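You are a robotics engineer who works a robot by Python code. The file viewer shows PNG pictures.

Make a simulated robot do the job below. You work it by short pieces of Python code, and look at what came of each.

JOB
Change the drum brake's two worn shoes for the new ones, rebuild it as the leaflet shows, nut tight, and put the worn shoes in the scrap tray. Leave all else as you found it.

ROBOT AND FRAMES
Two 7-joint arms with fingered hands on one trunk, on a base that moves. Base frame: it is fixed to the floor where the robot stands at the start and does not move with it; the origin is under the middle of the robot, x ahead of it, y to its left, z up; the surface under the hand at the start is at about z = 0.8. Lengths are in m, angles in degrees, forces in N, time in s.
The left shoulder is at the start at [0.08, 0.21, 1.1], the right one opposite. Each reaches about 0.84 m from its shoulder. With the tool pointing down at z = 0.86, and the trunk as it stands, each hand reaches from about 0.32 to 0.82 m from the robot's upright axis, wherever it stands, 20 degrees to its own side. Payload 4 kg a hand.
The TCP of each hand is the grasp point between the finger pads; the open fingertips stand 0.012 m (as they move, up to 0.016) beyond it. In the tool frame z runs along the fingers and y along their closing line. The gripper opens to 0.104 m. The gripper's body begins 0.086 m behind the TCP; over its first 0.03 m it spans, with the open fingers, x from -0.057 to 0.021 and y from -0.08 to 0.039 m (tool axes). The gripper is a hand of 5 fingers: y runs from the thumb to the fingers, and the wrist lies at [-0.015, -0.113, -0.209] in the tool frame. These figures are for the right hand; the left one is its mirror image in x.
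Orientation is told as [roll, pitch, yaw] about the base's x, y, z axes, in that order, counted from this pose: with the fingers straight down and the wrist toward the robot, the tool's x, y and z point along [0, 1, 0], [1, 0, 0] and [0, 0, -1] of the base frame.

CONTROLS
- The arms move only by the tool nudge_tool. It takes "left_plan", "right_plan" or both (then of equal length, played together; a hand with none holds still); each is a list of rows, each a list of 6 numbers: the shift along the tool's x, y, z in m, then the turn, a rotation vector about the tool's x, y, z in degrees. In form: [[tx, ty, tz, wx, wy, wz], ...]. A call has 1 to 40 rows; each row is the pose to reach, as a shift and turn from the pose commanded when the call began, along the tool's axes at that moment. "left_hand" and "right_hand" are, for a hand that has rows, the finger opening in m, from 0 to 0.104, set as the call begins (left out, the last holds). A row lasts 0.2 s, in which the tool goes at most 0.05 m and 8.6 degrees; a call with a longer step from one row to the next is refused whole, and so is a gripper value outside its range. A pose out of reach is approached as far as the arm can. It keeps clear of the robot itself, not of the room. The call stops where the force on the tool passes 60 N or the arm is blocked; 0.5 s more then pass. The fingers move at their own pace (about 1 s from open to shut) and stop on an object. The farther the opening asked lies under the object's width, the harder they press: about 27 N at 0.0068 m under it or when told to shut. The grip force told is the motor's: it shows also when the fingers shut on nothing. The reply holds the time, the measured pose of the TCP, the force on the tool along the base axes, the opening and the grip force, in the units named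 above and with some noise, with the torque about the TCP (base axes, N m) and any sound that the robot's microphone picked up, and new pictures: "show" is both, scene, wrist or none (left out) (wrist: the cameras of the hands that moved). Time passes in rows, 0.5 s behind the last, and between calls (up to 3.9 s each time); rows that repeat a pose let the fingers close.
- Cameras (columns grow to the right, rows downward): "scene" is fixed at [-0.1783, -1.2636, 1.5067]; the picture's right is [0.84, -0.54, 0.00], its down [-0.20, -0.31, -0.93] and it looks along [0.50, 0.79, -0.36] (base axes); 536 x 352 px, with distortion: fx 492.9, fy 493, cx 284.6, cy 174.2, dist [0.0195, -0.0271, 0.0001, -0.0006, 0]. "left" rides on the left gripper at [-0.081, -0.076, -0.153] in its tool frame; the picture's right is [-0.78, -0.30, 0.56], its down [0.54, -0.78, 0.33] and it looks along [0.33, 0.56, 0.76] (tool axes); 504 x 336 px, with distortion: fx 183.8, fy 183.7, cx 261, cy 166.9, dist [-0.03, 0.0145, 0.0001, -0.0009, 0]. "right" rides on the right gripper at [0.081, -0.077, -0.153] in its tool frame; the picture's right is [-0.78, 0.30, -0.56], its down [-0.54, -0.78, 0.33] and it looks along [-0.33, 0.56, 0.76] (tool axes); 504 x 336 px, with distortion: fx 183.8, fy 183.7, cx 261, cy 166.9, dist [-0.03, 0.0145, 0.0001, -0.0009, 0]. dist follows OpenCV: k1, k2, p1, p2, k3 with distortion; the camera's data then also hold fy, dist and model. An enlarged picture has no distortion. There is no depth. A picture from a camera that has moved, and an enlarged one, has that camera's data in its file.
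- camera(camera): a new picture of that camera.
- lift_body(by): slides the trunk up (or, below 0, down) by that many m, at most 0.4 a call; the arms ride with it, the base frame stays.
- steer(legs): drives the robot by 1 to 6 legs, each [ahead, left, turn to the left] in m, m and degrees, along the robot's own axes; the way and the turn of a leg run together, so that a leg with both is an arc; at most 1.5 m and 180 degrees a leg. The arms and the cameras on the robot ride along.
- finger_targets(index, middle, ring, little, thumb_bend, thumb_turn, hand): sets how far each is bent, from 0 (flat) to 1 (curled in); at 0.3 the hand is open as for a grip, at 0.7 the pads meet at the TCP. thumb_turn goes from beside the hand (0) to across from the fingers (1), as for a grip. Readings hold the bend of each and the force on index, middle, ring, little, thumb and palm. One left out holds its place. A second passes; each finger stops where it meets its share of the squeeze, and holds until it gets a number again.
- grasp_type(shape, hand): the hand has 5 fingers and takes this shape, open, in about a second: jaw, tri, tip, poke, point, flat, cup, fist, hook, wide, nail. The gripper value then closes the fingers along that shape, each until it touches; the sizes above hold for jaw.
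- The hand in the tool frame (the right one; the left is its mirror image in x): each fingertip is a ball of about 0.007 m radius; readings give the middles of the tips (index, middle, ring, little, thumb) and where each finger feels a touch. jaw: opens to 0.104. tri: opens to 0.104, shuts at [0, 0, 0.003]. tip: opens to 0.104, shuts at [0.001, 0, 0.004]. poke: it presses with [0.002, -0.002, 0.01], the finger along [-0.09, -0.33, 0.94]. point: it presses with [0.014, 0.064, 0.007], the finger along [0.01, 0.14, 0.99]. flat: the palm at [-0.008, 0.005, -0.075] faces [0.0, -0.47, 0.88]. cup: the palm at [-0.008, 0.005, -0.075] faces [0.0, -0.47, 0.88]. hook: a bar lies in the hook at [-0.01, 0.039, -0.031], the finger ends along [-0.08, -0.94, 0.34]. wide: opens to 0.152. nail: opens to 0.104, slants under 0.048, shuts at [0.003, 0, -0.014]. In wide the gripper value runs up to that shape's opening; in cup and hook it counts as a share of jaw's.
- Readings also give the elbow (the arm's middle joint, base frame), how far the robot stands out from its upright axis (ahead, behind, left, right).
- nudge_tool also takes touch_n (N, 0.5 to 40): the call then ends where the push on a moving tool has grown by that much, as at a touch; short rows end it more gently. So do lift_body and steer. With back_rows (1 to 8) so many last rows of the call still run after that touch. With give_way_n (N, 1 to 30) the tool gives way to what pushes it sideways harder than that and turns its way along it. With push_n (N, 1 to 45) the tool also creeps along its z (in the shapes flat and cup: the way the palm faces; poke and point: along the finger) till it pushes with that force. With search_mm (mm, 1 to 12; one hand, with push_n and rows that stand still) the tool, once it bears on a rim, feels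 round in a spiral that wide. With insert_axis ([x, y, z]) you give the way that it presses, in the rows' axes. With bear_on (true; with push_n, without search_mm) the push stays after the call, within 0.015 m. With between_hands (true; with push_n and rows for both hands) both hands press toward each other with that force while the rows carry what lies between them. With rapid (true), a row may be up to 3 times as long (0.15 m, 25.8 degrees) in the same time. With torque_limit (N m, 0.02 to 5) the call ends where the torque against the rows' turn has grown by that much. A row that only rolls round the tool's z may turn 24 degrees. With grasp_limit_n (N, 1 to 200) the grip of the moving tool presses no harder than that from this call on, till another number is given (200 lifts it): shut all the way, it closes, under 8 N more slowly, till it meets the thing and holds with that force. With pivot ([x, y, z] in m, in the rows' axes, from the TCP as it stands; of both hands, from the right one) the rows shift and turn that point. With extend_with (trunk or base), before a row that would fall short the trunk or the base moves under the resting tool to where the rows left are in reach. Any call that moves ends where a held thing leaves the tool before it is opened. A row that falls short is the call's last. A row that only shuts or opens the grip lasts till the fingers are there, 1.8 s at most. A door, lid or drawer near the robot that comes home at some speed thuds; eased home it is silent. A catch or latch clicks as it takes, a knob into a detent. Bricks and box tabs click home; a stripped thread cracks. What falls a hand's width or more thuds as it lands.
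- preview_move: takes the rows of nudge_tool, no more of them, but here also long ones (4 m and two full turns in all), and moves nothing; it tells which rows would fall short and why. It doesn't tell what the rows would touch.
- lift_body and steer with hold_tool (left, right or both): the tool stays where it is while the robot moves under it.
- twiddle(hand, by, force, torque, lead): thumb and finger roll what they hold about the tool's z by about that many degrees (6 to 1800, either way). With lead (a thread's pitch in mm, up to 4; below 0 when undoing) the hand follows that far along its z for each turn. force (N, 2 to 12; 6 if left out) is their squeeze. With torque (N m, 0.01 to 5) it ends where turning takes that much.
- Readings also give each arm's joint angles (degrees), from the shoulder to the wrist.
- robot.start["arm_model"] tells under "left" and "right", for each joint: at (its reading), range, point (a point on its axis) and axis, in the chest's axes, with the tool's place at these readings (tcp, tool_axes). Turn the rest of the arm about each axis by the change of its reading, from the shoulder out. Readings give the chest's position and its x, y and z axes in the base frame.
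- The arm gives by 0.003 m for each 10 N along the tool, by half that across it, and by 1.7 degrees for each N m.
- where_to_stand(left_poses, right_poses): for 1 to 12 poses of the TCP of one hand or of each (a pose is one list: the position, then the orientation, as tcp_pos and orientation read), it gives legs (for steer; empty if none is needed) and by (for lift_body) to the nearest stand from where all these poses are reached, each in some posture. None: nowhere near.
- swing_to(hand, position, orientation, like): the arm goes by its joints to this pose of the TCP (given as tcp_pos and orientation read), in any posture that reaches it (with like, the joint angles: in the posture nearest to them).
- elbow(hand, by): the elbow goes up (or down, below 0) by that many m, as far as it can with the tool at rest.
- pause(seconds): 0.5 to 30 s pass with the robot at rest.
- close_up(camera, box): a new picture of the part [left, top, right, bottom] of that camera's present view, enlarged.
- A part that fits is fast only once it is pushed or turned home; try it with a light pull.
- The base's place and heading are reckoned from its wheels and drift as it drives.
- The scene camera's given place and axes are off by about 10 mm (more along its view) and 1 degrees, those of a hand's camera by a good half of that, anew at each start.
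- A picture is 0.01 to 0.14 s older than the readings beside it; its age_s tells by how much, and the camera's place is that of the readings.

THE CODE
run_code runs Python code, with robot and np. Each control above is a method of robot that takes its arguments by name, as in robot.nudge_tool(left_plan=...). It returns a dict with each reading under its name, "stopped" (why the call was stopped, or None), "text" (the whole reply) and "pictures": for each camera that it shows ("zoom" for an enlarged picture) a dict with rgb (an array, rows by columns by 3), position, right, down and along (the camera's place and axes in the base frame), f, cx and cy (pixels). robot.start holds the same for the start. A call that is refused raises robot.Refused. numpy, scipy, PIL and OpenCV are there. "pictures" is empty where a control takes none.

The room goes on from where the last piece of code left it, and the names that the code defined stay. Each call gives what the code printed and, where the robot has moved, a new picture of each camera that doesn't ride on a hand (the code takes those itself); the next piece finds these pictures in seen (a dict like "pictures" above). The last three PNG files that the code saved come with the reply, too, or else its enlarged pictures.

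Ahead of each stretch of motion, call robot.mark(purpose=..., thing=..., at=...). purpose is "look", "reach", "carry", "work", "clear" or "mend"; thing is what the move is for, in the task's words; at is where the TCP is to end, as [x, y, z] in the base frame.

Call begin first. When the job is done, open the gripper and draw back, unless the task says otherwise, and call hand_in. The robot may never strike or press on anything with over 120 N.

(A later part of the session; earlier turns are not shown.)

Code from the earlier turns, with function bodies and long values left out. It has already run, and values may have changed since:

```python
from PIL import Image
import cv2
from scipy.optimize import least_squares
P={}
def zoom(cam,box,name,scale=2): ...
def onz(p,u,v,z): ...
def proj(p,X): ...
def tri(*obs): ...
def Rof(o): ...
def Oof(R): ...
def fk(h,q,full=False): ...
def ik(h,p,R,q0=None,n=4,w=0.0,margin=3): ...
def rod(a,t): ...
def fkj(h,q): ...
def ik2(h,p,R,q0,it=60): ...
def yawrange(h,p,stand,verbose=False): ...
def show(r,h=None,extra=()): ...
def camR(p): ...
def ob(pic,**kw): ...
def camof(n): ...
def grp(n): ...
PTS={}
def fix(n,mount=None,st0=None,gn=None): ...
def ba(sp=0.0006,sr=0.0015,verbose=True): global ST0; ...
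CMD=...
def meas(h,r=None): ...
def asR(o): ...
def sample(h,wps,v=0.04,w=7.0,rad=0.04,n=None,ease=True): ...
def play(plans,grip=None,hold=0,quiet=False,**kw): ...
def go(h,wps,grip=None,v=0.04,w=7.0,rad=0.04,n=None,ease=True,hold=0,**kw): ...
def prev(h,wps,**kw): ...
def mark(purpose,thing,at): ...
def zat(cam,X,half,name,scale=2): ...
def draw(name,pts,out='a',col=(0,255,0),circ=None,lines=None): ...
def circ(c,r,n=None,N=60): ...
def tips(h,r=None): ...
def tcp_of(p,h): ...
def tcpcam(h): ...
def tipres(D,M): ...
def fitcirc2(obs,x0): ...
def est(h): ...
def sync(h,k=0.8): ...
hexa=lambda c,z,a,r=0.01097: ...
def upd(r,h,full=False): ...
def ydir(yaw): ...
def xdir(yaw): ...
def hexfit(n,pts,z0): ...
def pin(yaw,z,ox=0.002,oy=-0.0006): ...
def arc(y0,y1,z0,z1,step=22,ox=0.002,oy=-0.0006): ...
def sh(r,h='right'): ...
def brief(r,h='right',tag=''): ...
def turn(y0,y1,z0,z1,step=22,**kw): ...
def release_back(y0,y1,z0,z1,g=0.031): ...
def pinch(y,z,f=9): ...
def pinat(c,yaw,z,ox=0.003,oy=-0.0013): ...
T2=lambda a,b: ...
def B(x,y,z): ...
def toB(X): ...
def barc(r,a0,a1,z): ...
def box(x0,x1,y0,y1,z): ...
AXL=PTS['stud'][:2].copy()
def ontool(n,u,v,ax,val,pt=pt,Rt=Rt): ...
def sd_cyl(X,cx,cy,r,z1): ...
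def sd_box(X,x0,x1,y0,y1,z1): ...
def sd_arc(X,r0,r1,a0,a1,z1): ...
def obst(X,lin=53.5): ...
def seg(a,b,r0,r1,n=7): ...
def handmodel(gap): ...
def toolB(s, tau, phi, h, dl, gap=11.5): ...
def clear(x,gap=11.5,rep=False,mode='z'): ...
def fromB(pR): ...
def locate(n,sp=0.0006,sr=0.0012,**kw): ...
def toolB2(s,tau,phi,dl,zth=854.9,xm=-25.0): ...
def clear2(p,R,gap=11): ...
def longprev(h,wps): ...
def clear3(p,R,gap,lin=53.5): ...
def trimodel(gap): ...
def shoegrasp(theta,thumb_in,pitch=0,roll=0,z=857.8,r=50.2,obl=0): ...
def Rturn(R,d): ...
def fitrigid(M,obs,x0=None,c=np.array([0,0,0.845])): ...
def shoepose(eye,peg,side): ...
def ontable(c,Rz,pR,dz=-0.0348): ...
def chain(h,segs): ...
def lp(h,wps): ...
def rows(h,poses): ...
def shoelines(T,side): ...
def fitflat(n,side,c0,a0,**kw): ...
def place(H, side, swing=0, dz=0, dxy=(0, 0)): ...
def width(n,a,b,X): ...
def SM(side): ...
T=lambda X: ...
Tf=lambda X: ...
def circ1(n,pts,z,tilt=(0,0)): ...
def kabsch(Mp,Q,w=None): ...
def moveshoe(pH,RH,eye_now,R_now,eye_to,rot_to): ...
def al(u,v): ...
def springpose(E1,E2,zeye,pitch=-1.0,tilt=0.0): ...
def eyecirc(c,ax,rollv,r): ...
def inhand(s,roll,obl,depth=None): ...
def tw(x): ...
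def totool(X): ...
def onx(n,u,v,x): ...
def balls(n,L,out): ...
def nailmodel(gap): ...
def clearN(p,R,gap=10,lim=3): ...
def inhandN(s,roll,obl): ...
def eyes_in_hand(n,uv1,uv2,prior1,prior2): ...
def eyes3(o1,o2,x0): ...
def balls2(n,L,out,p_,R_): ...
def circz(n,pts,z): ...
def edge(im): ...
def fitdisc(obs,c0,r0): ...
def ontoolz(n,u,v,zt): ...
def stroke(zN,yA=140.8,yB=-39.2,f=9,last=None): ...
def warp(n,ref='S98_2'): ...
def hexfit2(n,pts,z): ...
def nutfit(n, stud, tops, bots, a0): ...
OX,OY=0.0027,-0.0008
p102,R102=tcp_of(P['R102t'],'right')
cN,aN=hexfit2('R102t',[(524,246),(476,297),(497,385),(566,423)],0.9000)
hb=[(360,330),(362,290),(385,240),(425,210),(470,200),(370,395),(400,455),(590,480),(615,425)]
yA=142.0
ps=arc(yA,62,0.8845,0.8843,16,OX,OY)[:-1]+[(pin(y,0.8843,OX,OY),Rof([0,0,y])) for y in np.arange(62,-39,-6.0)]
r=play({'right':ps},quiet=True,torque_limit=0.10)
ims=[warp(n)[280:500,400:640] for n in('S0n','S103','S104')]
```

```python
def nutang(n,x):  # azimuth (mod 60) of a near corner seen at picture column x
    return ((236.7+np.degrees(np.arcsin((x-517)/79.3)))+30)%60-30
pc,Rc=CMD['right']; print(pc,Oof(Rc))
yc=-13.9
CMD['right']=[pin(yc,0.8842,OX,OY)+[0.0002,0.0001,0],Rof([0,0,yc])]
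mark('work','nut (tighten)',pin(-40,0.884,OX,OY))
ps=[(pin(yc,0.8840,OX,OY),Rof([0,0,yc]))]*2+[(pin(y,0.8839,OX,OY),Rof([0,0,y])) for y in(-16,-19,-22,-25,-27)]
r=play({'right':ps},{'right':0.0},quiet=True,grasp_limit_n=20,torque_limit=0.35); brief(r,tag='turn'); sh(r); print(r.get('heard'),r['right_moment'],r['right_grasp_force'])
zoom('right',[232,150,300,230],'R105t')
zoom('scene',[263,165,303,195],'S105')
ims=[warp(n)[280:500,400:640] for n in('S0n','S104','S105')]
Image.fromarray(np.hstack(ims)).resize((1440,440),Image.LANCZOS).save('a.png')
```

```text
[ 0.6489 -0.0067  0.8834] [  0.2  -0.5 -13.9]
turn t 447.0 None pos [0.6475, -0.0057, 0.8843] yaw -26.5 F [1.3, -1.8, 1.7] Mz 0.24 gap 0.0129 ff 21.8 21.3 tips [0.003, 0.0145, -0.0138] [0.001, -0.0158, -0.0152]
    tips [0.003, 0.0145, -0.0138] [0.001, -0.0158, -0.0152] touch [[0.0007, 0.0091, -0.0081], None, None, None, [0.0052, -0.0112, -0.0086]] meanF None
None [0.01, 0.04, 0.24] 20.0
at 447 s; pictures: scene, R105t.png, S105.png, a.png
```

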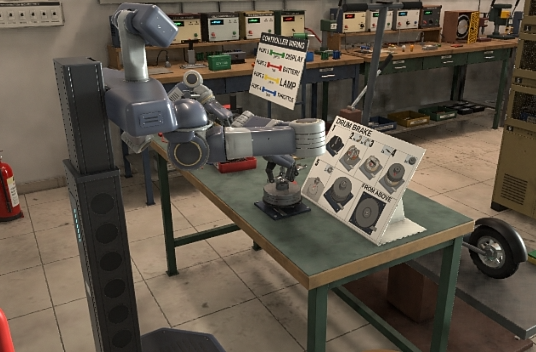

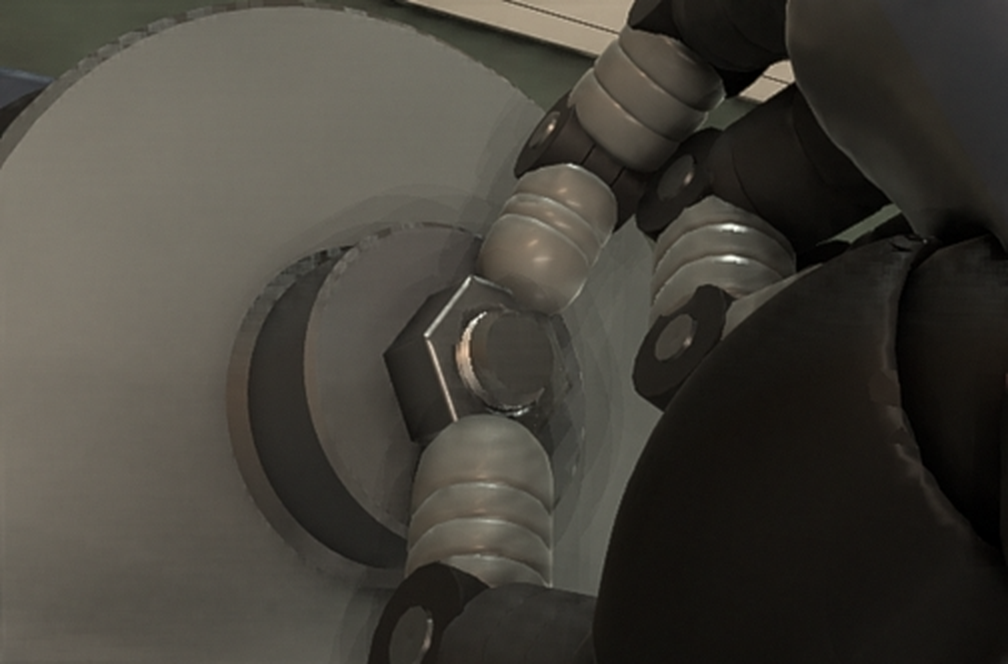

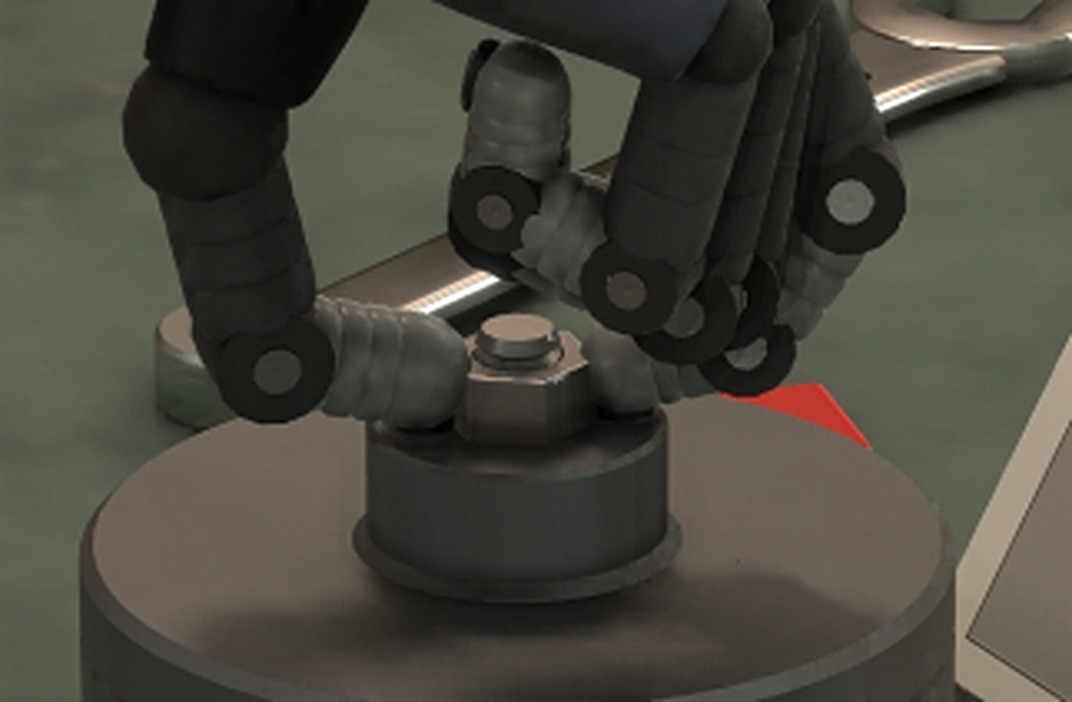

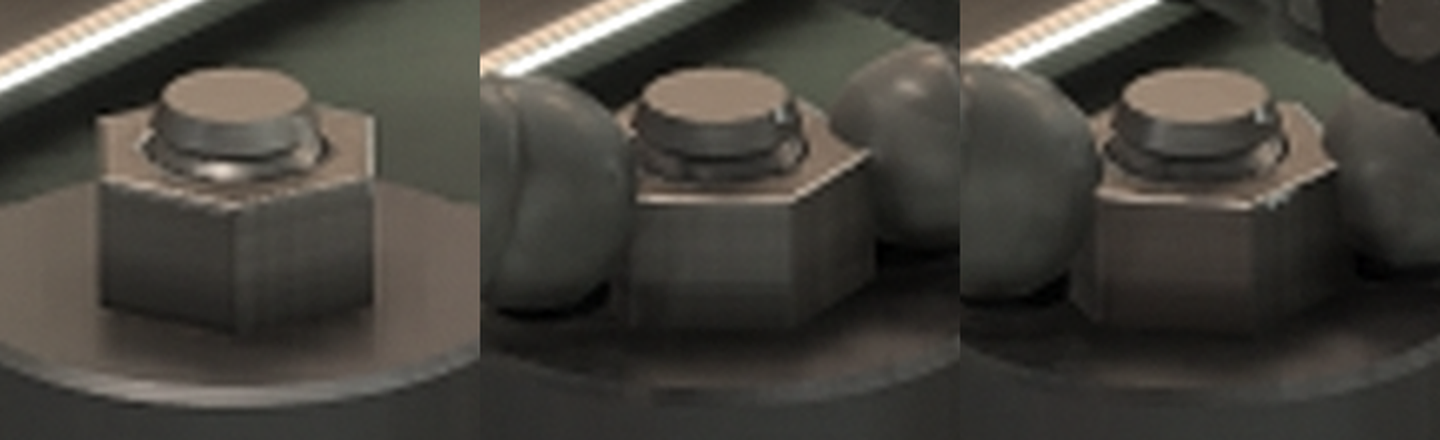

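```python
ps=[(pin(-27,0.8838,OX,OY),Rof([0,0,-27]))]+[(pin(y,0.8837,OX,OY),Rof([0,0,y])) for y in(-29,-32,-35,-38,-41,-43)]
r=play({'right':ps},{'right':0.0},quiet=True,grasp_limit_n=200,torque_limit=0.4); brief(r,tag='turn'); sh(r); print(r.get('heard'),r['right_moment'],r['right_grasp_force'])
zoom('right',[232,150,300,230],'R106t')
zoom('scene',[263,165,303,195],'S106')
ims=[warp(n)[280:500,400:640] for n in('S0n','S105','S106')]
Image.fromarray(np.hstack(ims)).resize((1440,440),Image.LANCZOS).save('a.png')
```

```text
turn t 448.7 None pos [0.6439, -0.0083, 0.8851] yaw -42.9 F [-3.4, -5.8, 4.9] Mz 0.16 gap 0.0123 ff 24.7 27.1 tips [0.003, 0.0145, -0.0138] [-0.0012, -0.0162, -0.0144]
    tips [0.003, 0.0145, -0.0138] [-0.0012, -0.0162, -0.0144] touch [[0.0064, 0.0089, -0.007], None, None, None, [0.0049, -0.0127, -0.0081]] meanF None
None [0.1, 0.0, 0.16] 27.2
at 449 s; pictures: scene, R106t.png, S106.png, a.png
```

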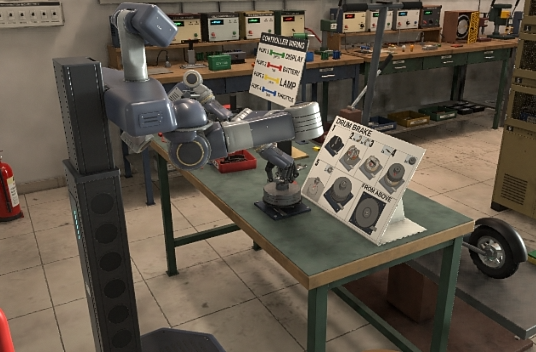

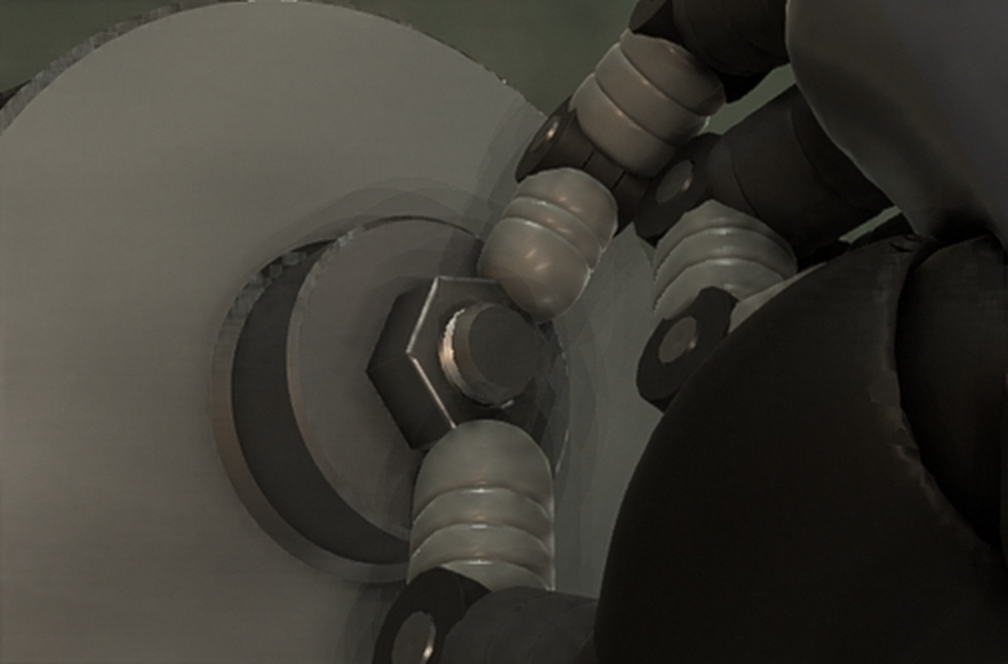

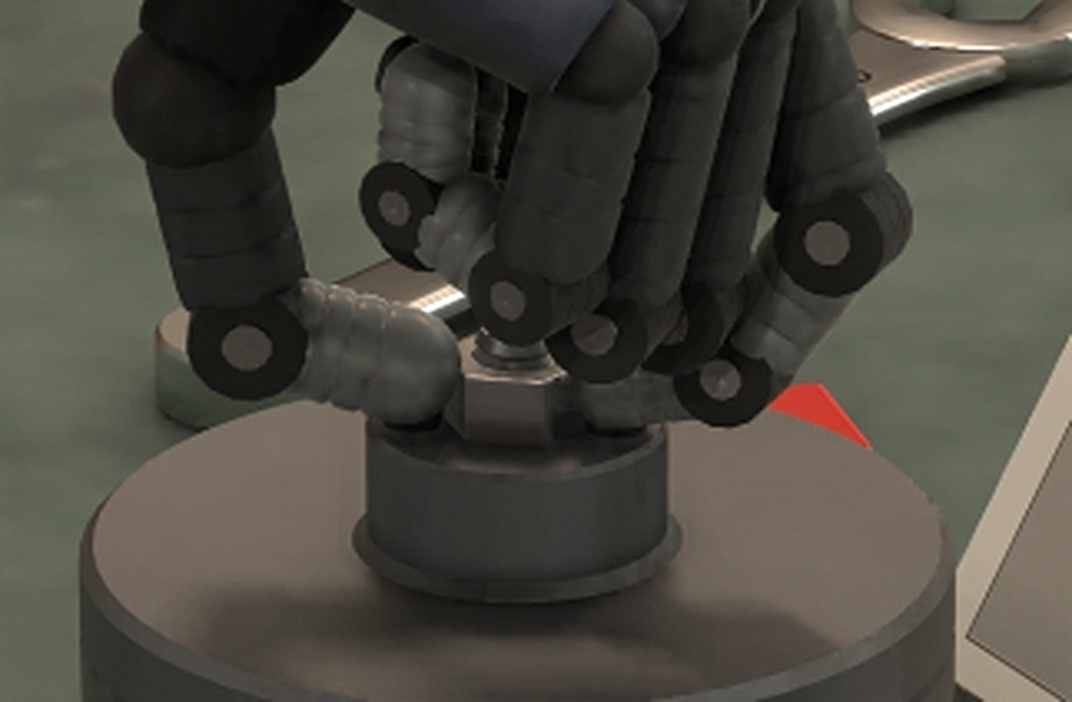

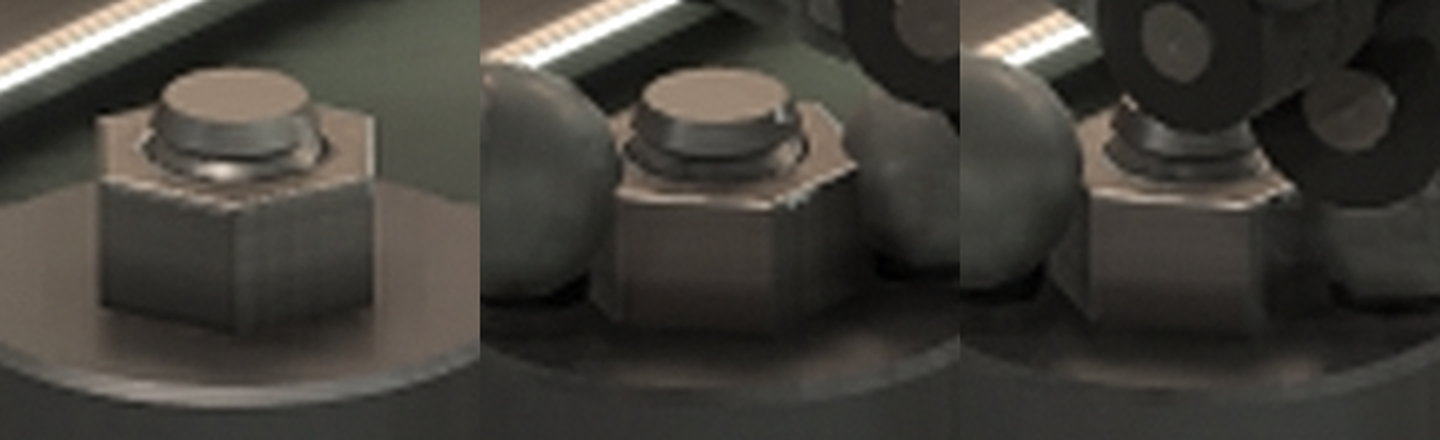

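```python
yc=-43.0
WR=(np.array([0.60,-0.13,0.935]),Rof([6,-2,10]))
mark('clear','nut',WR[0])
p0=pin(yc,0.8840,OX,OY)
ps=[(p0,Rof([0,0,yc]))]*2+sample('right',[(p0+[0,0,0.03],Rof([0,0,yc+3])),WR],v=0.03,rad=0.015)
r=play({'right':ps},{'right':0.034},quiet=True); brief(r,tag='clear')
zoom('scene',[263,165,303,195],'S107')
zat('right',B(0,0,0.894),16,'R107')
zat('left',B(0,0,0.894),16,'L107')
```

```text
clear t 453.7 None pos [0.5991, -0.1288, 0.9354] yaw 9.7 F [-0.7, 0.0, -0.3] Mz -0.03 gap 0.0351 ff 0.1 0.0 tips [0.0024, 0.0252, -0.0142] [0.0013, -0.0254, -0.0147]
at 454 s; pictures: scene, S107.png, R107.png, L107.png
```

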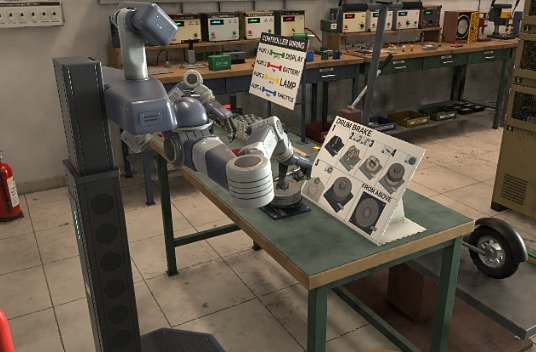

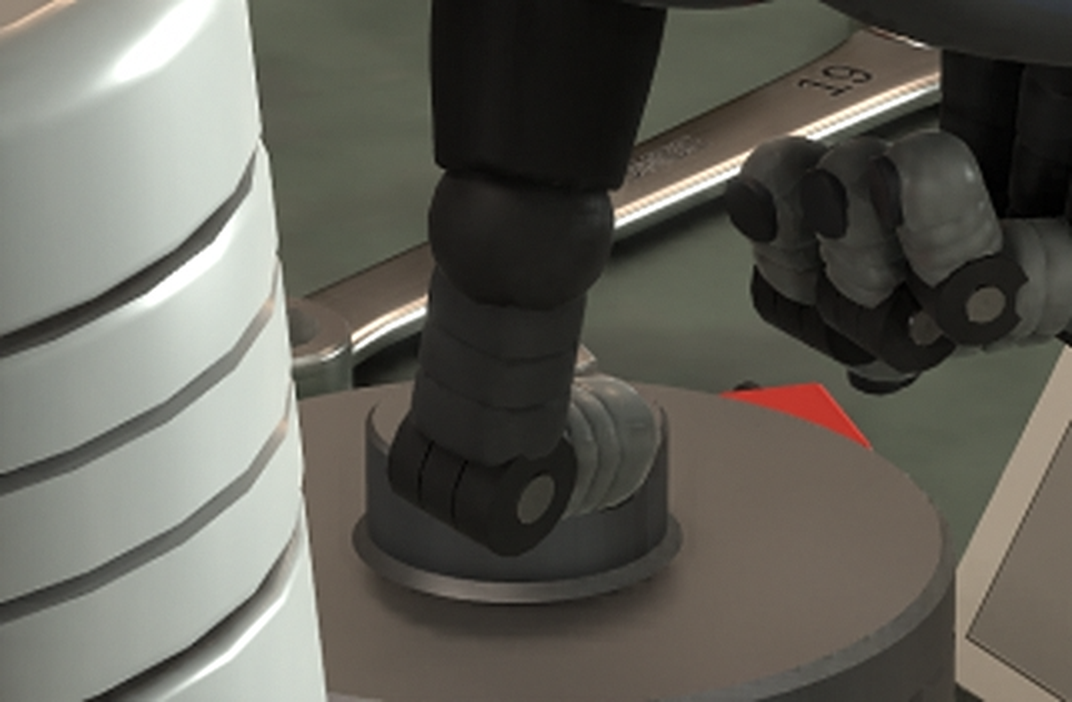

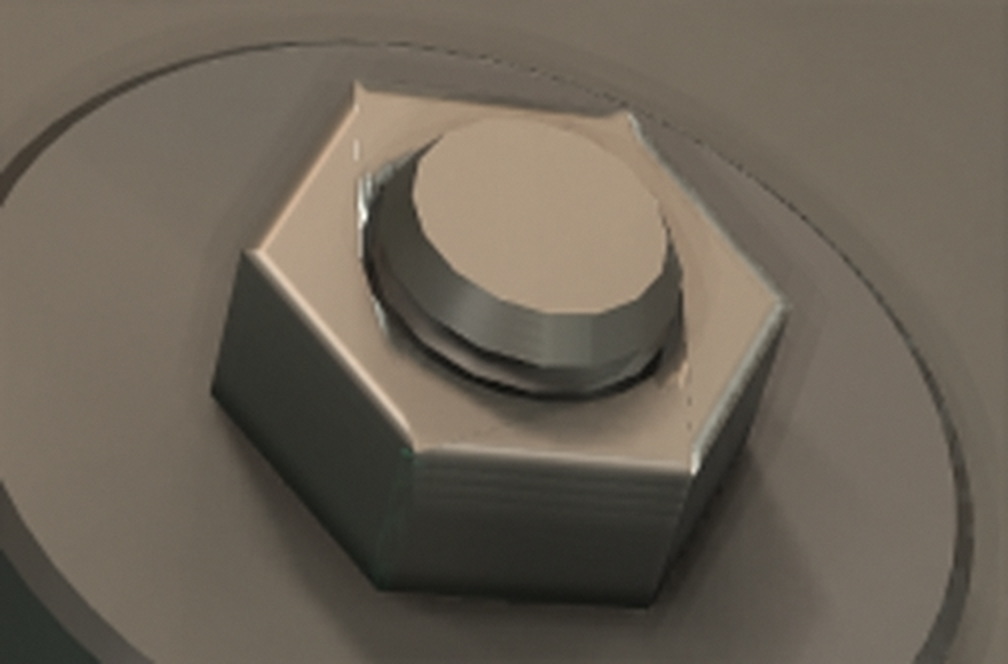

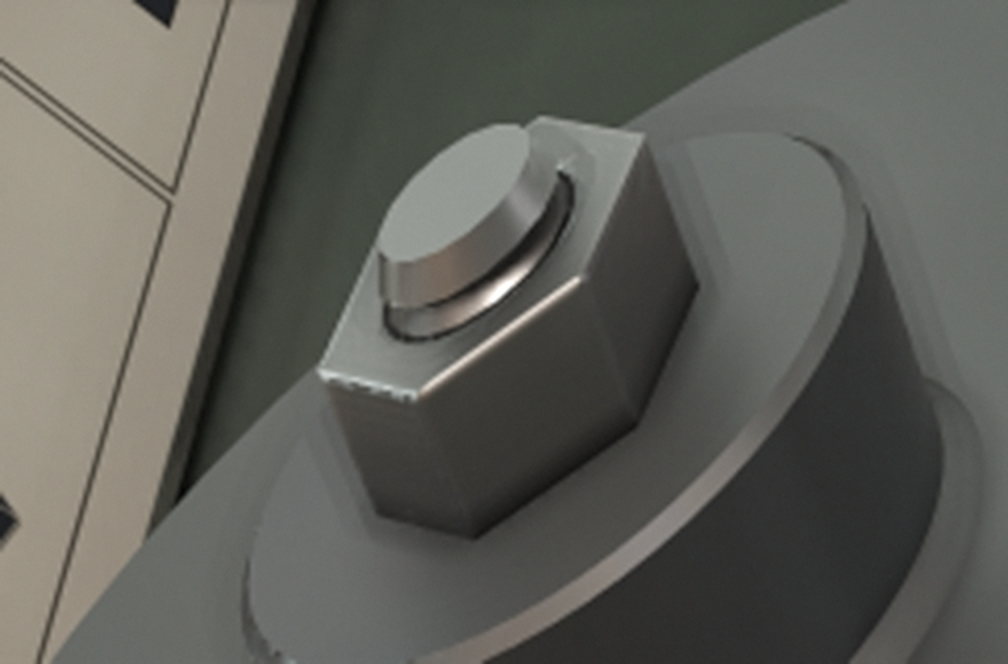

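```python
ims=[]
for n in('R1n','R2','R2s','R2b','R2t','R3b','R3t','R4t'):
    p=fix(n); uv=proj(p,np.r_[AXL,0.895])[0]/2; d=np.linalg.norm(np.array(p['position'])-np.r_[AXL,0.895]); print(n,round(p['f']),round(d,3),'px/mm',round(p['f']/d/1000,2),uv.round(0))
    h=int(p['f']/d*0.022); im=Image.fromarray(np.asarray(p['rgb']).astype(np.uint8)).crop((int(uv[0])-h,int(uv[1])-h,int(uv[0])+h,int(uv[1])+h)).resize((330,330),Image.LANCZOS); ims.append(np.array(im))
Image.fromarray(np.vstack([np.hstack(ims[:4]),np.hstack(ims[4:])])).save('a.png')
print([n for n in P if n[0]=='L'][:20])
```

```text
R1n 1428 0.364 px/mm 3.93 [252. 165.]
R2 501 0.259 px/mm 1.94 [287. 154.]
R2s 600 0.259 px/mm 2.32 [242. 529.]
R2b 429 0.259 px/mm 1.66 [328. 118.]
R2t 758 0.259 px/mm 2.93 [ 89. 208.]
R3b 451 0.212 px/mm 2.12 [334. 128.]
R3t 759 0.212 px/mm 3.58 [223. 191.]
R4t 759 0.201 px/mm 3.78 [259. 182.]
['L0', 'L0s', 'L0r', 'L0j', 'L0f', 'L1f', 'L1s', 'L1b', 'L_tmp', 'L20b', 'L20t', 'L21t', 'L22t', 'L23t', 'L24b', 'L24s', 'L25h', 'L26h', 'L27h', 'L27z']
at 454 s; pictures: a.png
```

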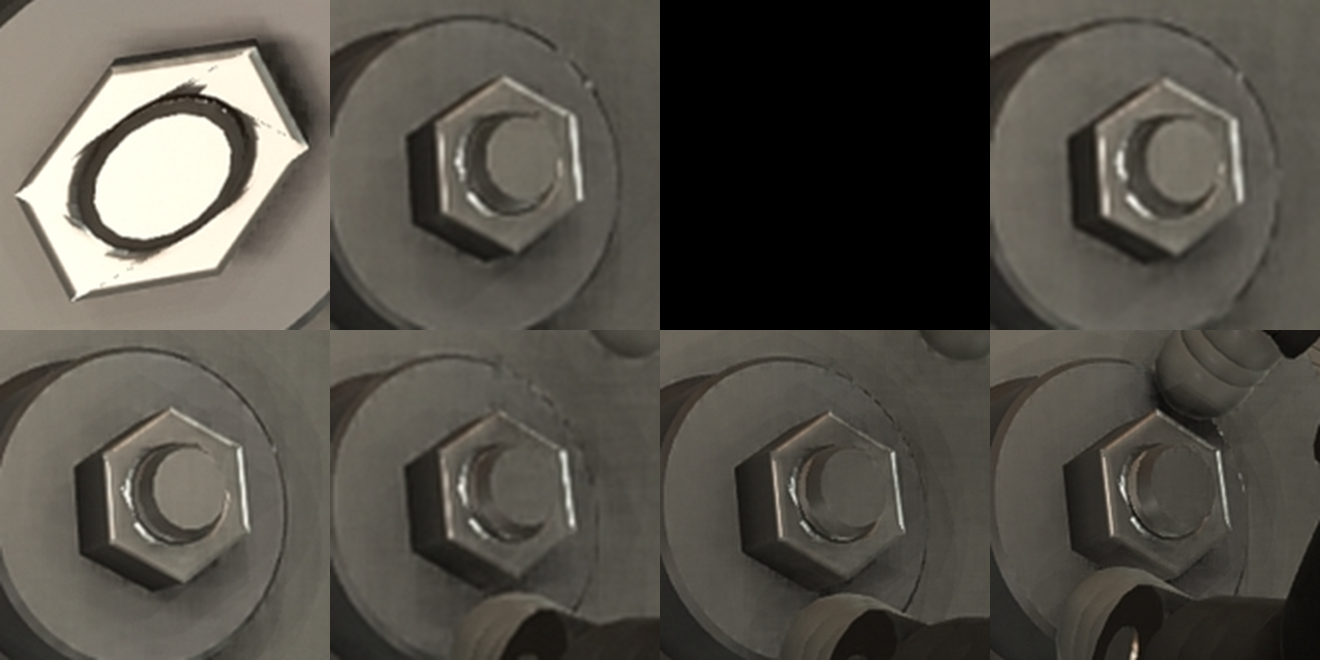

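```python
import matplotlib
```

```text
Traceback (most recent call last):
  File "code208", line 1, in <module>
    import matplotlib
ModuleNotFoundError: No module named 'matplotlib'
at 454 s; pictures: none, as the robot has not moved
```

```python
names=('S0n','S103','S104','S105')
ims=[warp(n)[305:395,457:577] for n in names]
Image.fromarray(np.vstack([np.hstack(ims[:2]),np.hstack(ims[2:])])).resize((1200,900),Image.BICUBIC).save('a.png')
for n in names:
    g=warp(n).astype(float).mean(2); pr=g[310:392,511:524].mean(1)
    print(n,' '.join('%d'%v for v in pr))
```

```text
S0n 40 43 51 68 92 119 138 145 140 133 130 131 132 132 132 131 131 131 132 132 133 133 133 132 132 131 131 133 135 132 122 108 96 89 88 91 94 93 91 89 89 89 88 90 93 93 83 62 41 36 55 90 125 151 162 163 158 148 132 114 99 87 79 76 80 85 88 86 85 91 105 122 130 124 106 85 69 62 61 61 60 59
S103 26 26 26 26 25 24 23 24 25 27 31 37 46 55 63 72 82 92 102 112 122 131 137 140 139 137 135 138 141 135 117 91 67 54 52 56 61 62 62 61 61 61 61 62 64 64 59 48 35 27 27 32 39 43 43 43 48 58 70 79 83 84 86 91 98 105 107 105 98 89 78 67 58 54 54 55 56 55 55 54 53 53
S104 38 43 51 68 92 117 136 142 138 132 129 129 130 129 129 129 129 130 130 131 130 130 131 130 130 129 130 132 134 129 115 96 79 70 71 75 79 79 77 75 73 71 69 70 72 72 65 51 35 25 25 33 44 52 56 57 56 54 51 49 49 52 54 53 50 52 64 85 107 120 116 102 86 76 72 71 69 67 68 68 67 65
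S105 39 44 52 68 92 118 136 142 138 131 128 130 132 133 133 133 132 132 133 133 134 134 134 133 133 133 134 136 137 132 118 98 79 69 69 74 79 79 78 76 75 73 71 71 74 74 67 53 37 27 26 34 43 48 49 47 45 43 41 41 43 48 52 54 53 55 63 77 91 100 99 92 83 74 68 63 59 57 58 59 58 57
at 454 s; pictures: a.png
```

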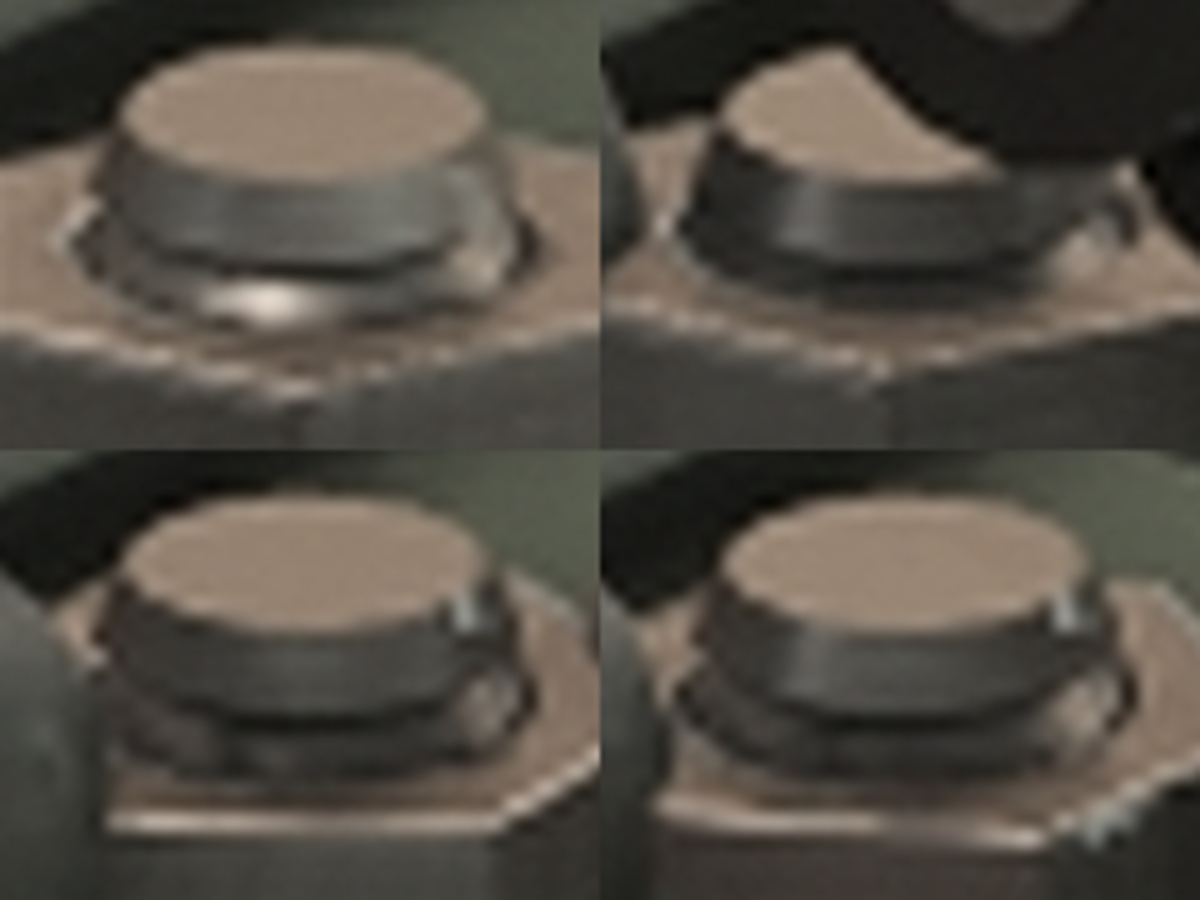

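```python
from scipy.ndimage import map_coordinates
cam=fix('S105'); c0=proj(cam,np.r_[AXL,0.9022])[0]; print(c0)
def edgefit(n,a0,xr):
    g=warp(n).astype(float); g=g[...,0]*0.6+g[...,1]*0.4
    def curve(a,z,dx=0):
        A=np.radians(a+60*np.arange(7)); V=np.c_[AXL[0]+0.01097*np.cos(A),AXL[1]+0.01097*np.sin(A),np.full(7,z)]
        uv=proj(cam,V)+[0.7,0]; segs=[(uv[i],uv[i+1]) for i in range(6) if uv[i+1,0]>uv[i,0]]
        xs=np.concatenate([[s[0][0],s[1][0]] for s in segs]); ys=np.concatenate([[s[0][1],s[1][1]] for s in segs]); o=np.argsort(xs)
        return lambda x:np.interp(x,xs[o],ys[o])
    cv=curve(a0,0.8993); X=[];Y=[]
    for x in np.arange(*xr):
        yy=cv(x)+np.arange(-7,7.01,0.1); pr=map_coordinates(cv2.GaussianBlur(g,(0,0),0.8),[yy,np.full_like(yy,x)],order=3)
        i=np.argmin(np.gradient(pr)); X.append(x); Y.append(yy[i])
    X=np.array(X);Y=np.array(Y)
    s=least_squares(lambda q:curve(q[0],q[1])(X)-Y,[a0,0.8993],x_scale=[10,0.001],loss='soft_l1',f_scale=0.4)
    print(n,'angle',s.x[0].round(1),'top z mm',(s.x[1]*1000).round(3),'rms',s.fun.std().round(2)); return s.x
for n,a0,xr in(('S0n',-3,(456,580)),('S98_2',-3,(456,570)),('S99',-3,(460,570)),('S100',-3,(456,580)),('S103',-6,(460,575)),('S104',27,(482,590)),('S105',18,(474,585)),('S106',15,(470,560)),('S8n',27,(450,590))):
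    edgefit(n,a0,xr)
print(hexfit2('R107',[(357,84),(247,251),(415,454),(695,475),(790,306),(630,112)],0.899))
```

```text
[516.1611 327.955 ]
S0n angle -1.8 top z mm 898.377 rms 5.38
S98_2 angle -5.1 top z mm 900.094 rms 1.01
S99 angle -3.1 top z mm 899.213 rms 1.0
S100 angle 1.5 top z mm 898.718 rms 4.1
S103 angle -6.1 top z mm 898.935 rms 1.03
S104 angle 26.8 top z mm 898.26 rms 0.16
S105 angle 17.8 top z mm 898.262 rms 2.11
S106 angle 15.0 top z mm 898.261 rms 1.76
S8n angle 27.4 top z mm 898.694 rms 3.83
R107 centre [ 0.6476 -0.0035] r 0.01084 corner 16.5 [ 0.1  0.  -0.1  0.1  0.1 -0.  -0.   0.   0.1 -0.1 -0.2 -0. ]
(array([ 0.6476, -0.0035]), np.float64(16.464860583144585))
at 454 s; pictures: none, as the robot has not moved
```

```python
def edgefit2(n,a0,z0,xr,w=2.5):
    g=warp(n).astype(float); g=cv2.GaussianBlur(g[...,0]*0.6+g[...,1]*0.4,(0,0),0.8)
    def curve(a,z):
        A=np.radians(a+60*np.arange(7)); V=np.c_[AXL[0]+0.01097*np.cos(A),AXL[1]+0.01097*np.sin(A),np.full(7,z)]
        uv=proj(cam,V)+[0.7,0]; segs=[(uv[i],uv[i+1]) for i in range(6) if uv[i+1,0]>uv[i,0]]
        xs=np.concatenate([[s[0][0],s[1][0]] for s in segs]); ys=np.concatenate([[s[0][1],s[1][1]] for s in segs]); o=np.argsort(xs)
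        return lambda x:np.interp(x,xs[o],ys[o])
    q=[a0,z0]
    for it in range(3):
        cv=curve(*q); X=np.arange(*xr); Y=[]
        for x in X:
            yy=cv(x)+np.arange(-w,w+.01,0.05); pr=map_coordinates(g,[yy,np.full_like(yy,x)],order=3); Y.append(yy[np.argmin(np.gradient(pr))])
        s=least_squares(lambda q:curve(q[0],q[1])(X)-np.array(Y),q,x_scale=[10,0.001],loss='soft_l1',f_scale=0.4); q=s.x
    print(n,'angle',q[0].round(1),'top z mm',(q[1]*1000).round(3),'rms',s.fun.std().round(2))
for n,a0,z0,xr in(('S0n',-3,0.8982,(456,580)),('S98_2',-4,0.9001,(456,570)),('S99',-3,0.8992,(460,570)),('S100',-3,0.8992,(456,580)),('S103',-6,0.8989,(460,575)),('S104',27,0.8983,(482,590)),('S105',18,0.8982,(474,585)),('S106',15,0.8982,(470,560)),('S8n',27,0.8987,(450,590))):
    edgefit2(n,a0,z0,xr)
```

```text
S0n angle -3.5 top z mm 898.293 rms 0.86
S98_2 angle -5.0 top z mm 900.101 rms 0.86
S99 angle -3.2 top z mm 899.216 rms 0.9
S100 angle 1.4 top z mm 898.664 rms 1.23
S103 angle -5.8 top z mm 898.938 rms 0.88
S104 angle 25.4 top z mm 898.166 rms 0.38
S105 angle 16.9 top z mm 898.024 rms 0.94
S106 angle 13.3 top z mm 898.038 rms 0.6
S8n angle 26.9 top z mm 898.663 rms 1.04
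at 454 s; pictures: none, as the robot has not moved
```

```python
def shift(n,ref,box):
    a=warp(ref).astype(np.float32).mean(2); b=warp(n).astype(np.float32).mean(2)
    x0,y0,x1,y1=box; A=cv2.GaussianBlur(a,(0,0),1.0); Bm=cv2.GaussianBlur(b,(0,0),1.0)
    A=A-cv2.GaussianBlur(A,(0,0),5); Bm=Bm-cv2.GaussianBlur(Bm,(0,0),5)
    yy,xx=np.mgrid[y0:y1,x0:x1]; best=None
    def f(q):
        v=map_coordinates(Bm,[yy+q[1],xx+q[0]],order=3).ravel(); u=A[y0:y1,x0:x1].ravel(); return u-v*(u@v)/(v@v)
    return least_squares(f,[0.0,0.0],diff_step=None).x.round(2)
for n in('S8n','S93','S96','S100','S103','S104','S105','S106','S107'):
    print(n,'hub foot',shift(n,'S0n',(420,570,620,615)),'drum rim',shift(n,'S0n',(700,620,790,700)),'stud',shift(n,'S0n',(485,308,550,345)) if n in('S100','S104','S105') else '')
zat('left',np.array([0.84,0.245,0.805]),90,'L108')
zat('right',np.array([0.84,0.245,0.805]),60,'R108')
```

```text
S8n hub foot [ 2.58 -0.86] drum rim [-0.26 -0.03] stud 
S93 hub foot [-0.52  0.89] drum rim [4.   0.32] stud 
S96 hub foot [2.15 0.79] drum rim [3.49 0.47] stud 
S100 hub foot [-0.21  0.78] drum rim [3.74 0.35] stud [-1.06  0.1 ]
S103 hub foot [ 0.3  -0.07] drum rim [-0.6   0.35] stud 
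S104 hub foot [1.54 0.31] drum rim [1.01 0.47] stud [-0.14  0.05]
S105 hub foot [1.47 0.31] drum rim [1.47 0.38] stud [-0.17  0.05]
S106 hub foot [1.48 0.26] drum rim [0.82 0.4 ] stud 
S107 hub foot [-0.88  0.11] drum rim [0.08 0.01] stud
at 454 s; pictures: L108.png, R108.png
```

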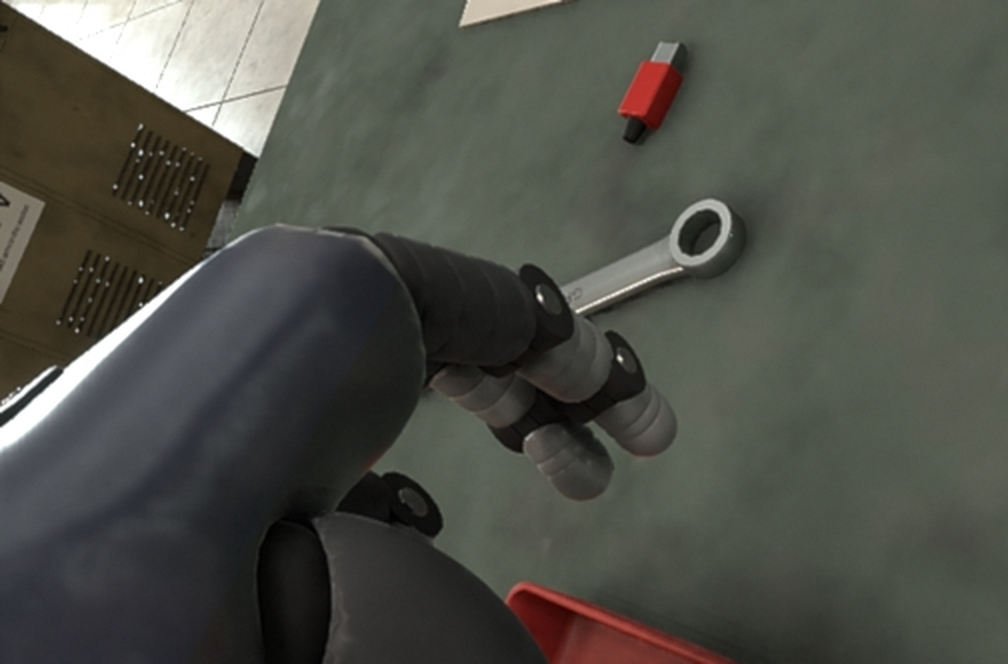

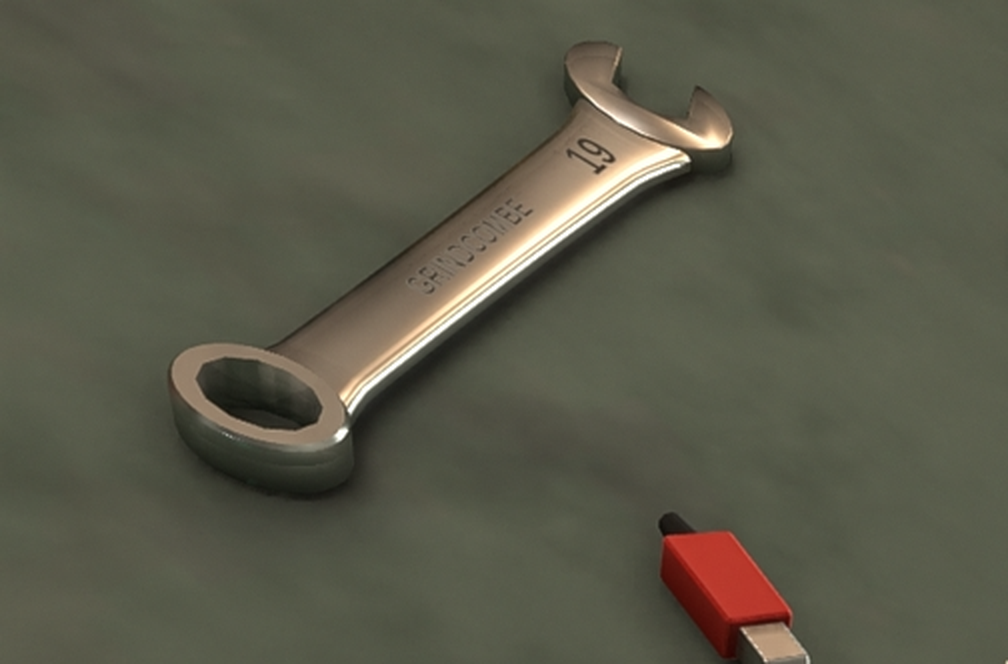

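```python
zat('left',PTS['ring'],14,'L109')
zat('right',PTS['ring'],16,'R109')
zat('right',0.5*(PTS['jawa']+PTS['jawb'])-[0.01,0.004,0],16,'R109j')
```

```text
at 454 s; pictures: L109.png, R109.png, R109j.png
```

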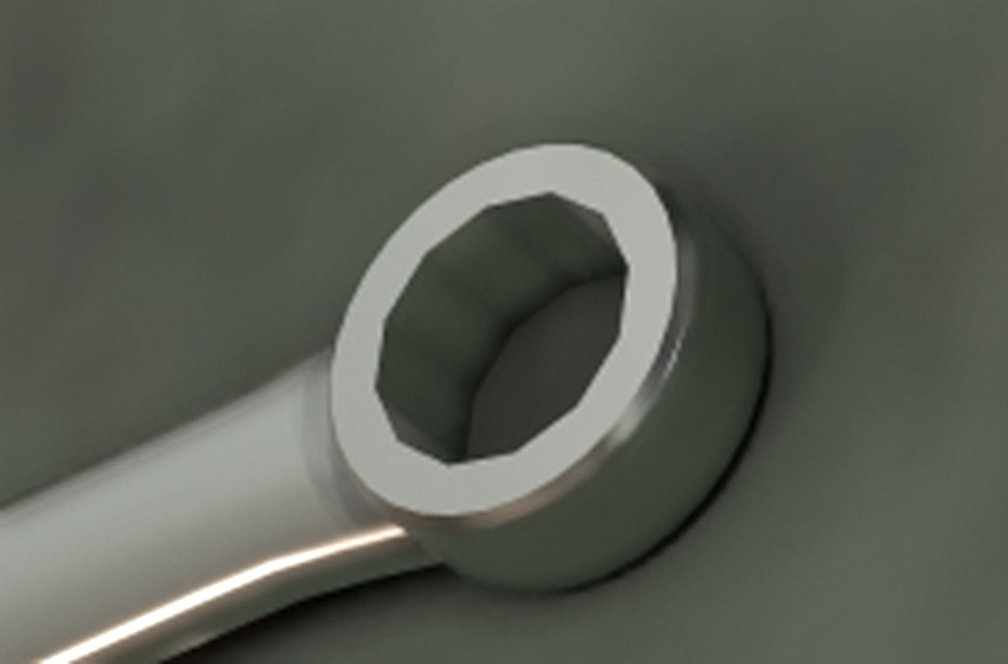

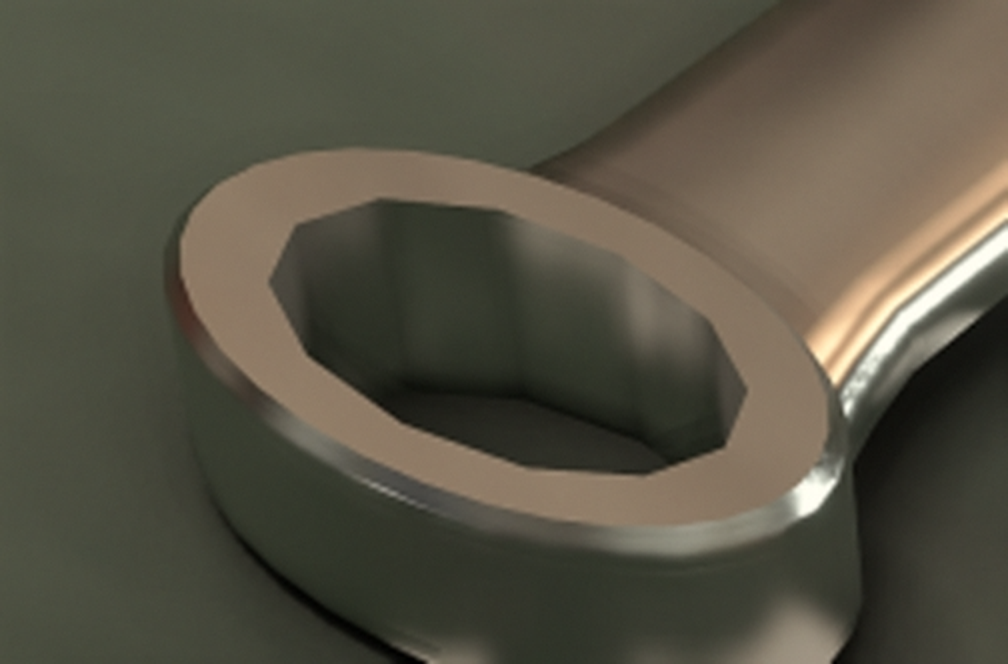

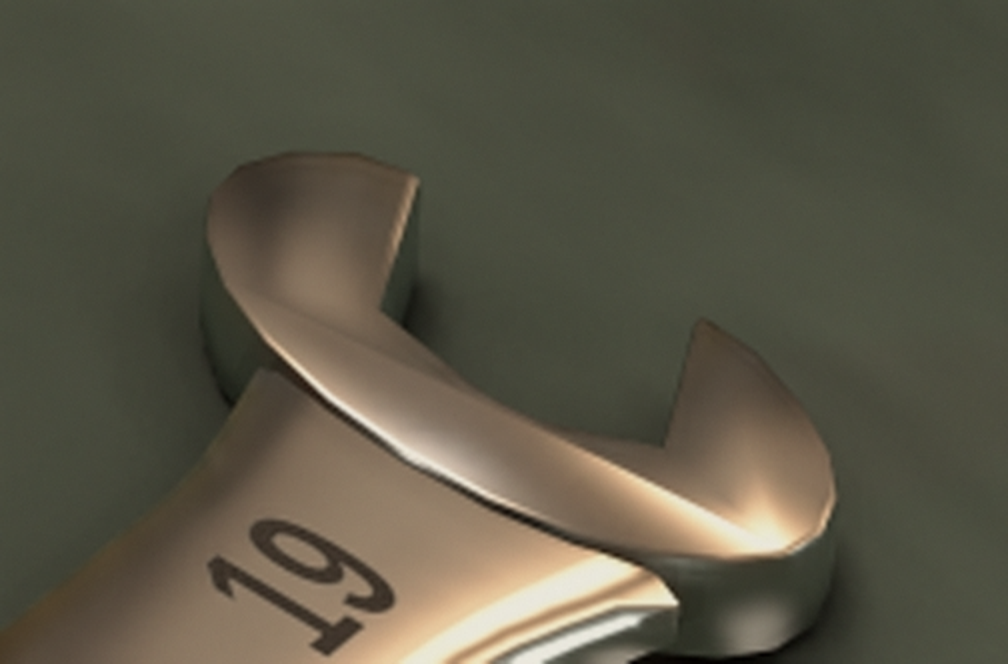

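```python
vL=[(551,193),(604,214),(628,268),(620,338),(578,403),(514,452),(449,465),(396,440),(375,386),(384,320),(425,256),(486,210)]
c,er=tri((fix('L109'),*np.mean(vL,0)),(fix('R109'),509,337)); print(c,er)
x=circz('L109',vL,c[2]); print('ring across corners mm',x[2]*2000)
q=np.array([onz(fix('L109'),u,v,c[2]) for u,v in vL]); print(np.degrees(np.arctan2(q[:,1]-x[1],q[:,0]-x[0])).round(1))
J=[onz(fix('R109j'),u,v,0.808) for u,v in((418,180),(381,308),(703,319),(665,445))]; print([j.round(4) for j in J],np.linalg.norm(J[0]-J[2]),np.linalg.norm(J[1]-J[3]),np.linalg.norm(J[0]-J[1]))
```

```text
[0.7363 0.2078 0.811 ] [0.0001, 0.0001]
L109 0.8110392350308245 [0.7365 0.2077 0.0109] max res mm 0.15
ring across corners mm 21.800614652183423
[-100.2 -130.  -159.9  169.9  140.6  109.4   79.8   48.7   19.1  -10.   -39.7  -70.3]
[array([0.9301, 0.2899, 0.808 ]), array([0.9141, 0.2788, 0.808 ]), array([0.9418, 0.2738, 0.808 ]), array([0.9253, 0.2629, 0.808 ])] 0.019940262590832442 0.01944776775949955 0.019540191225053093
at 454 s; pictures: none, as the robot has not moved
```

```python
WE=(np.array([0.55,-0.30,1.0]),Rof([6,-2,22]))
print(lp('right',[WE]))
mark('clear','drum brake',WE[0])
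r=go('right',[WE],grip=0.1,v=0.035); print(r['right_elbow'])
zat('right',B(0,0,0.86),60,'R110')
zat('left',np.array([0.705,0.449,0.81]),80,'L110')
zoom('scene',[190,110,400,250],'S110')
```

```text
every row is in reach
t 455.7 stopped: None
  right pos [0.5478, -0.2998, 0.9989] ori [5.8, -2.5, 21.9] F [-0.2, 0.1, -0.2] M [0.02, 0.0, 0.01] gap 0.0938 grip 0.1 ff [0.1, 0.1, 0.0, 0.0, 0.0, 0.0]
  + right joints allow a turn about the tool's z of [100.0, -100.0]
    meas-cmd mm [-2.2  0.2 -1.1] deg [ 0.   -0.54 -0.11] q [106.9, 80.2, -61.9, 109.1, 108.0, -83.9, -16.5] chest z 1.1128
[0.187, -0.3969, 1.0524]
at 459 s; pictures: scene, R110.png, L110.png, S110.png
```

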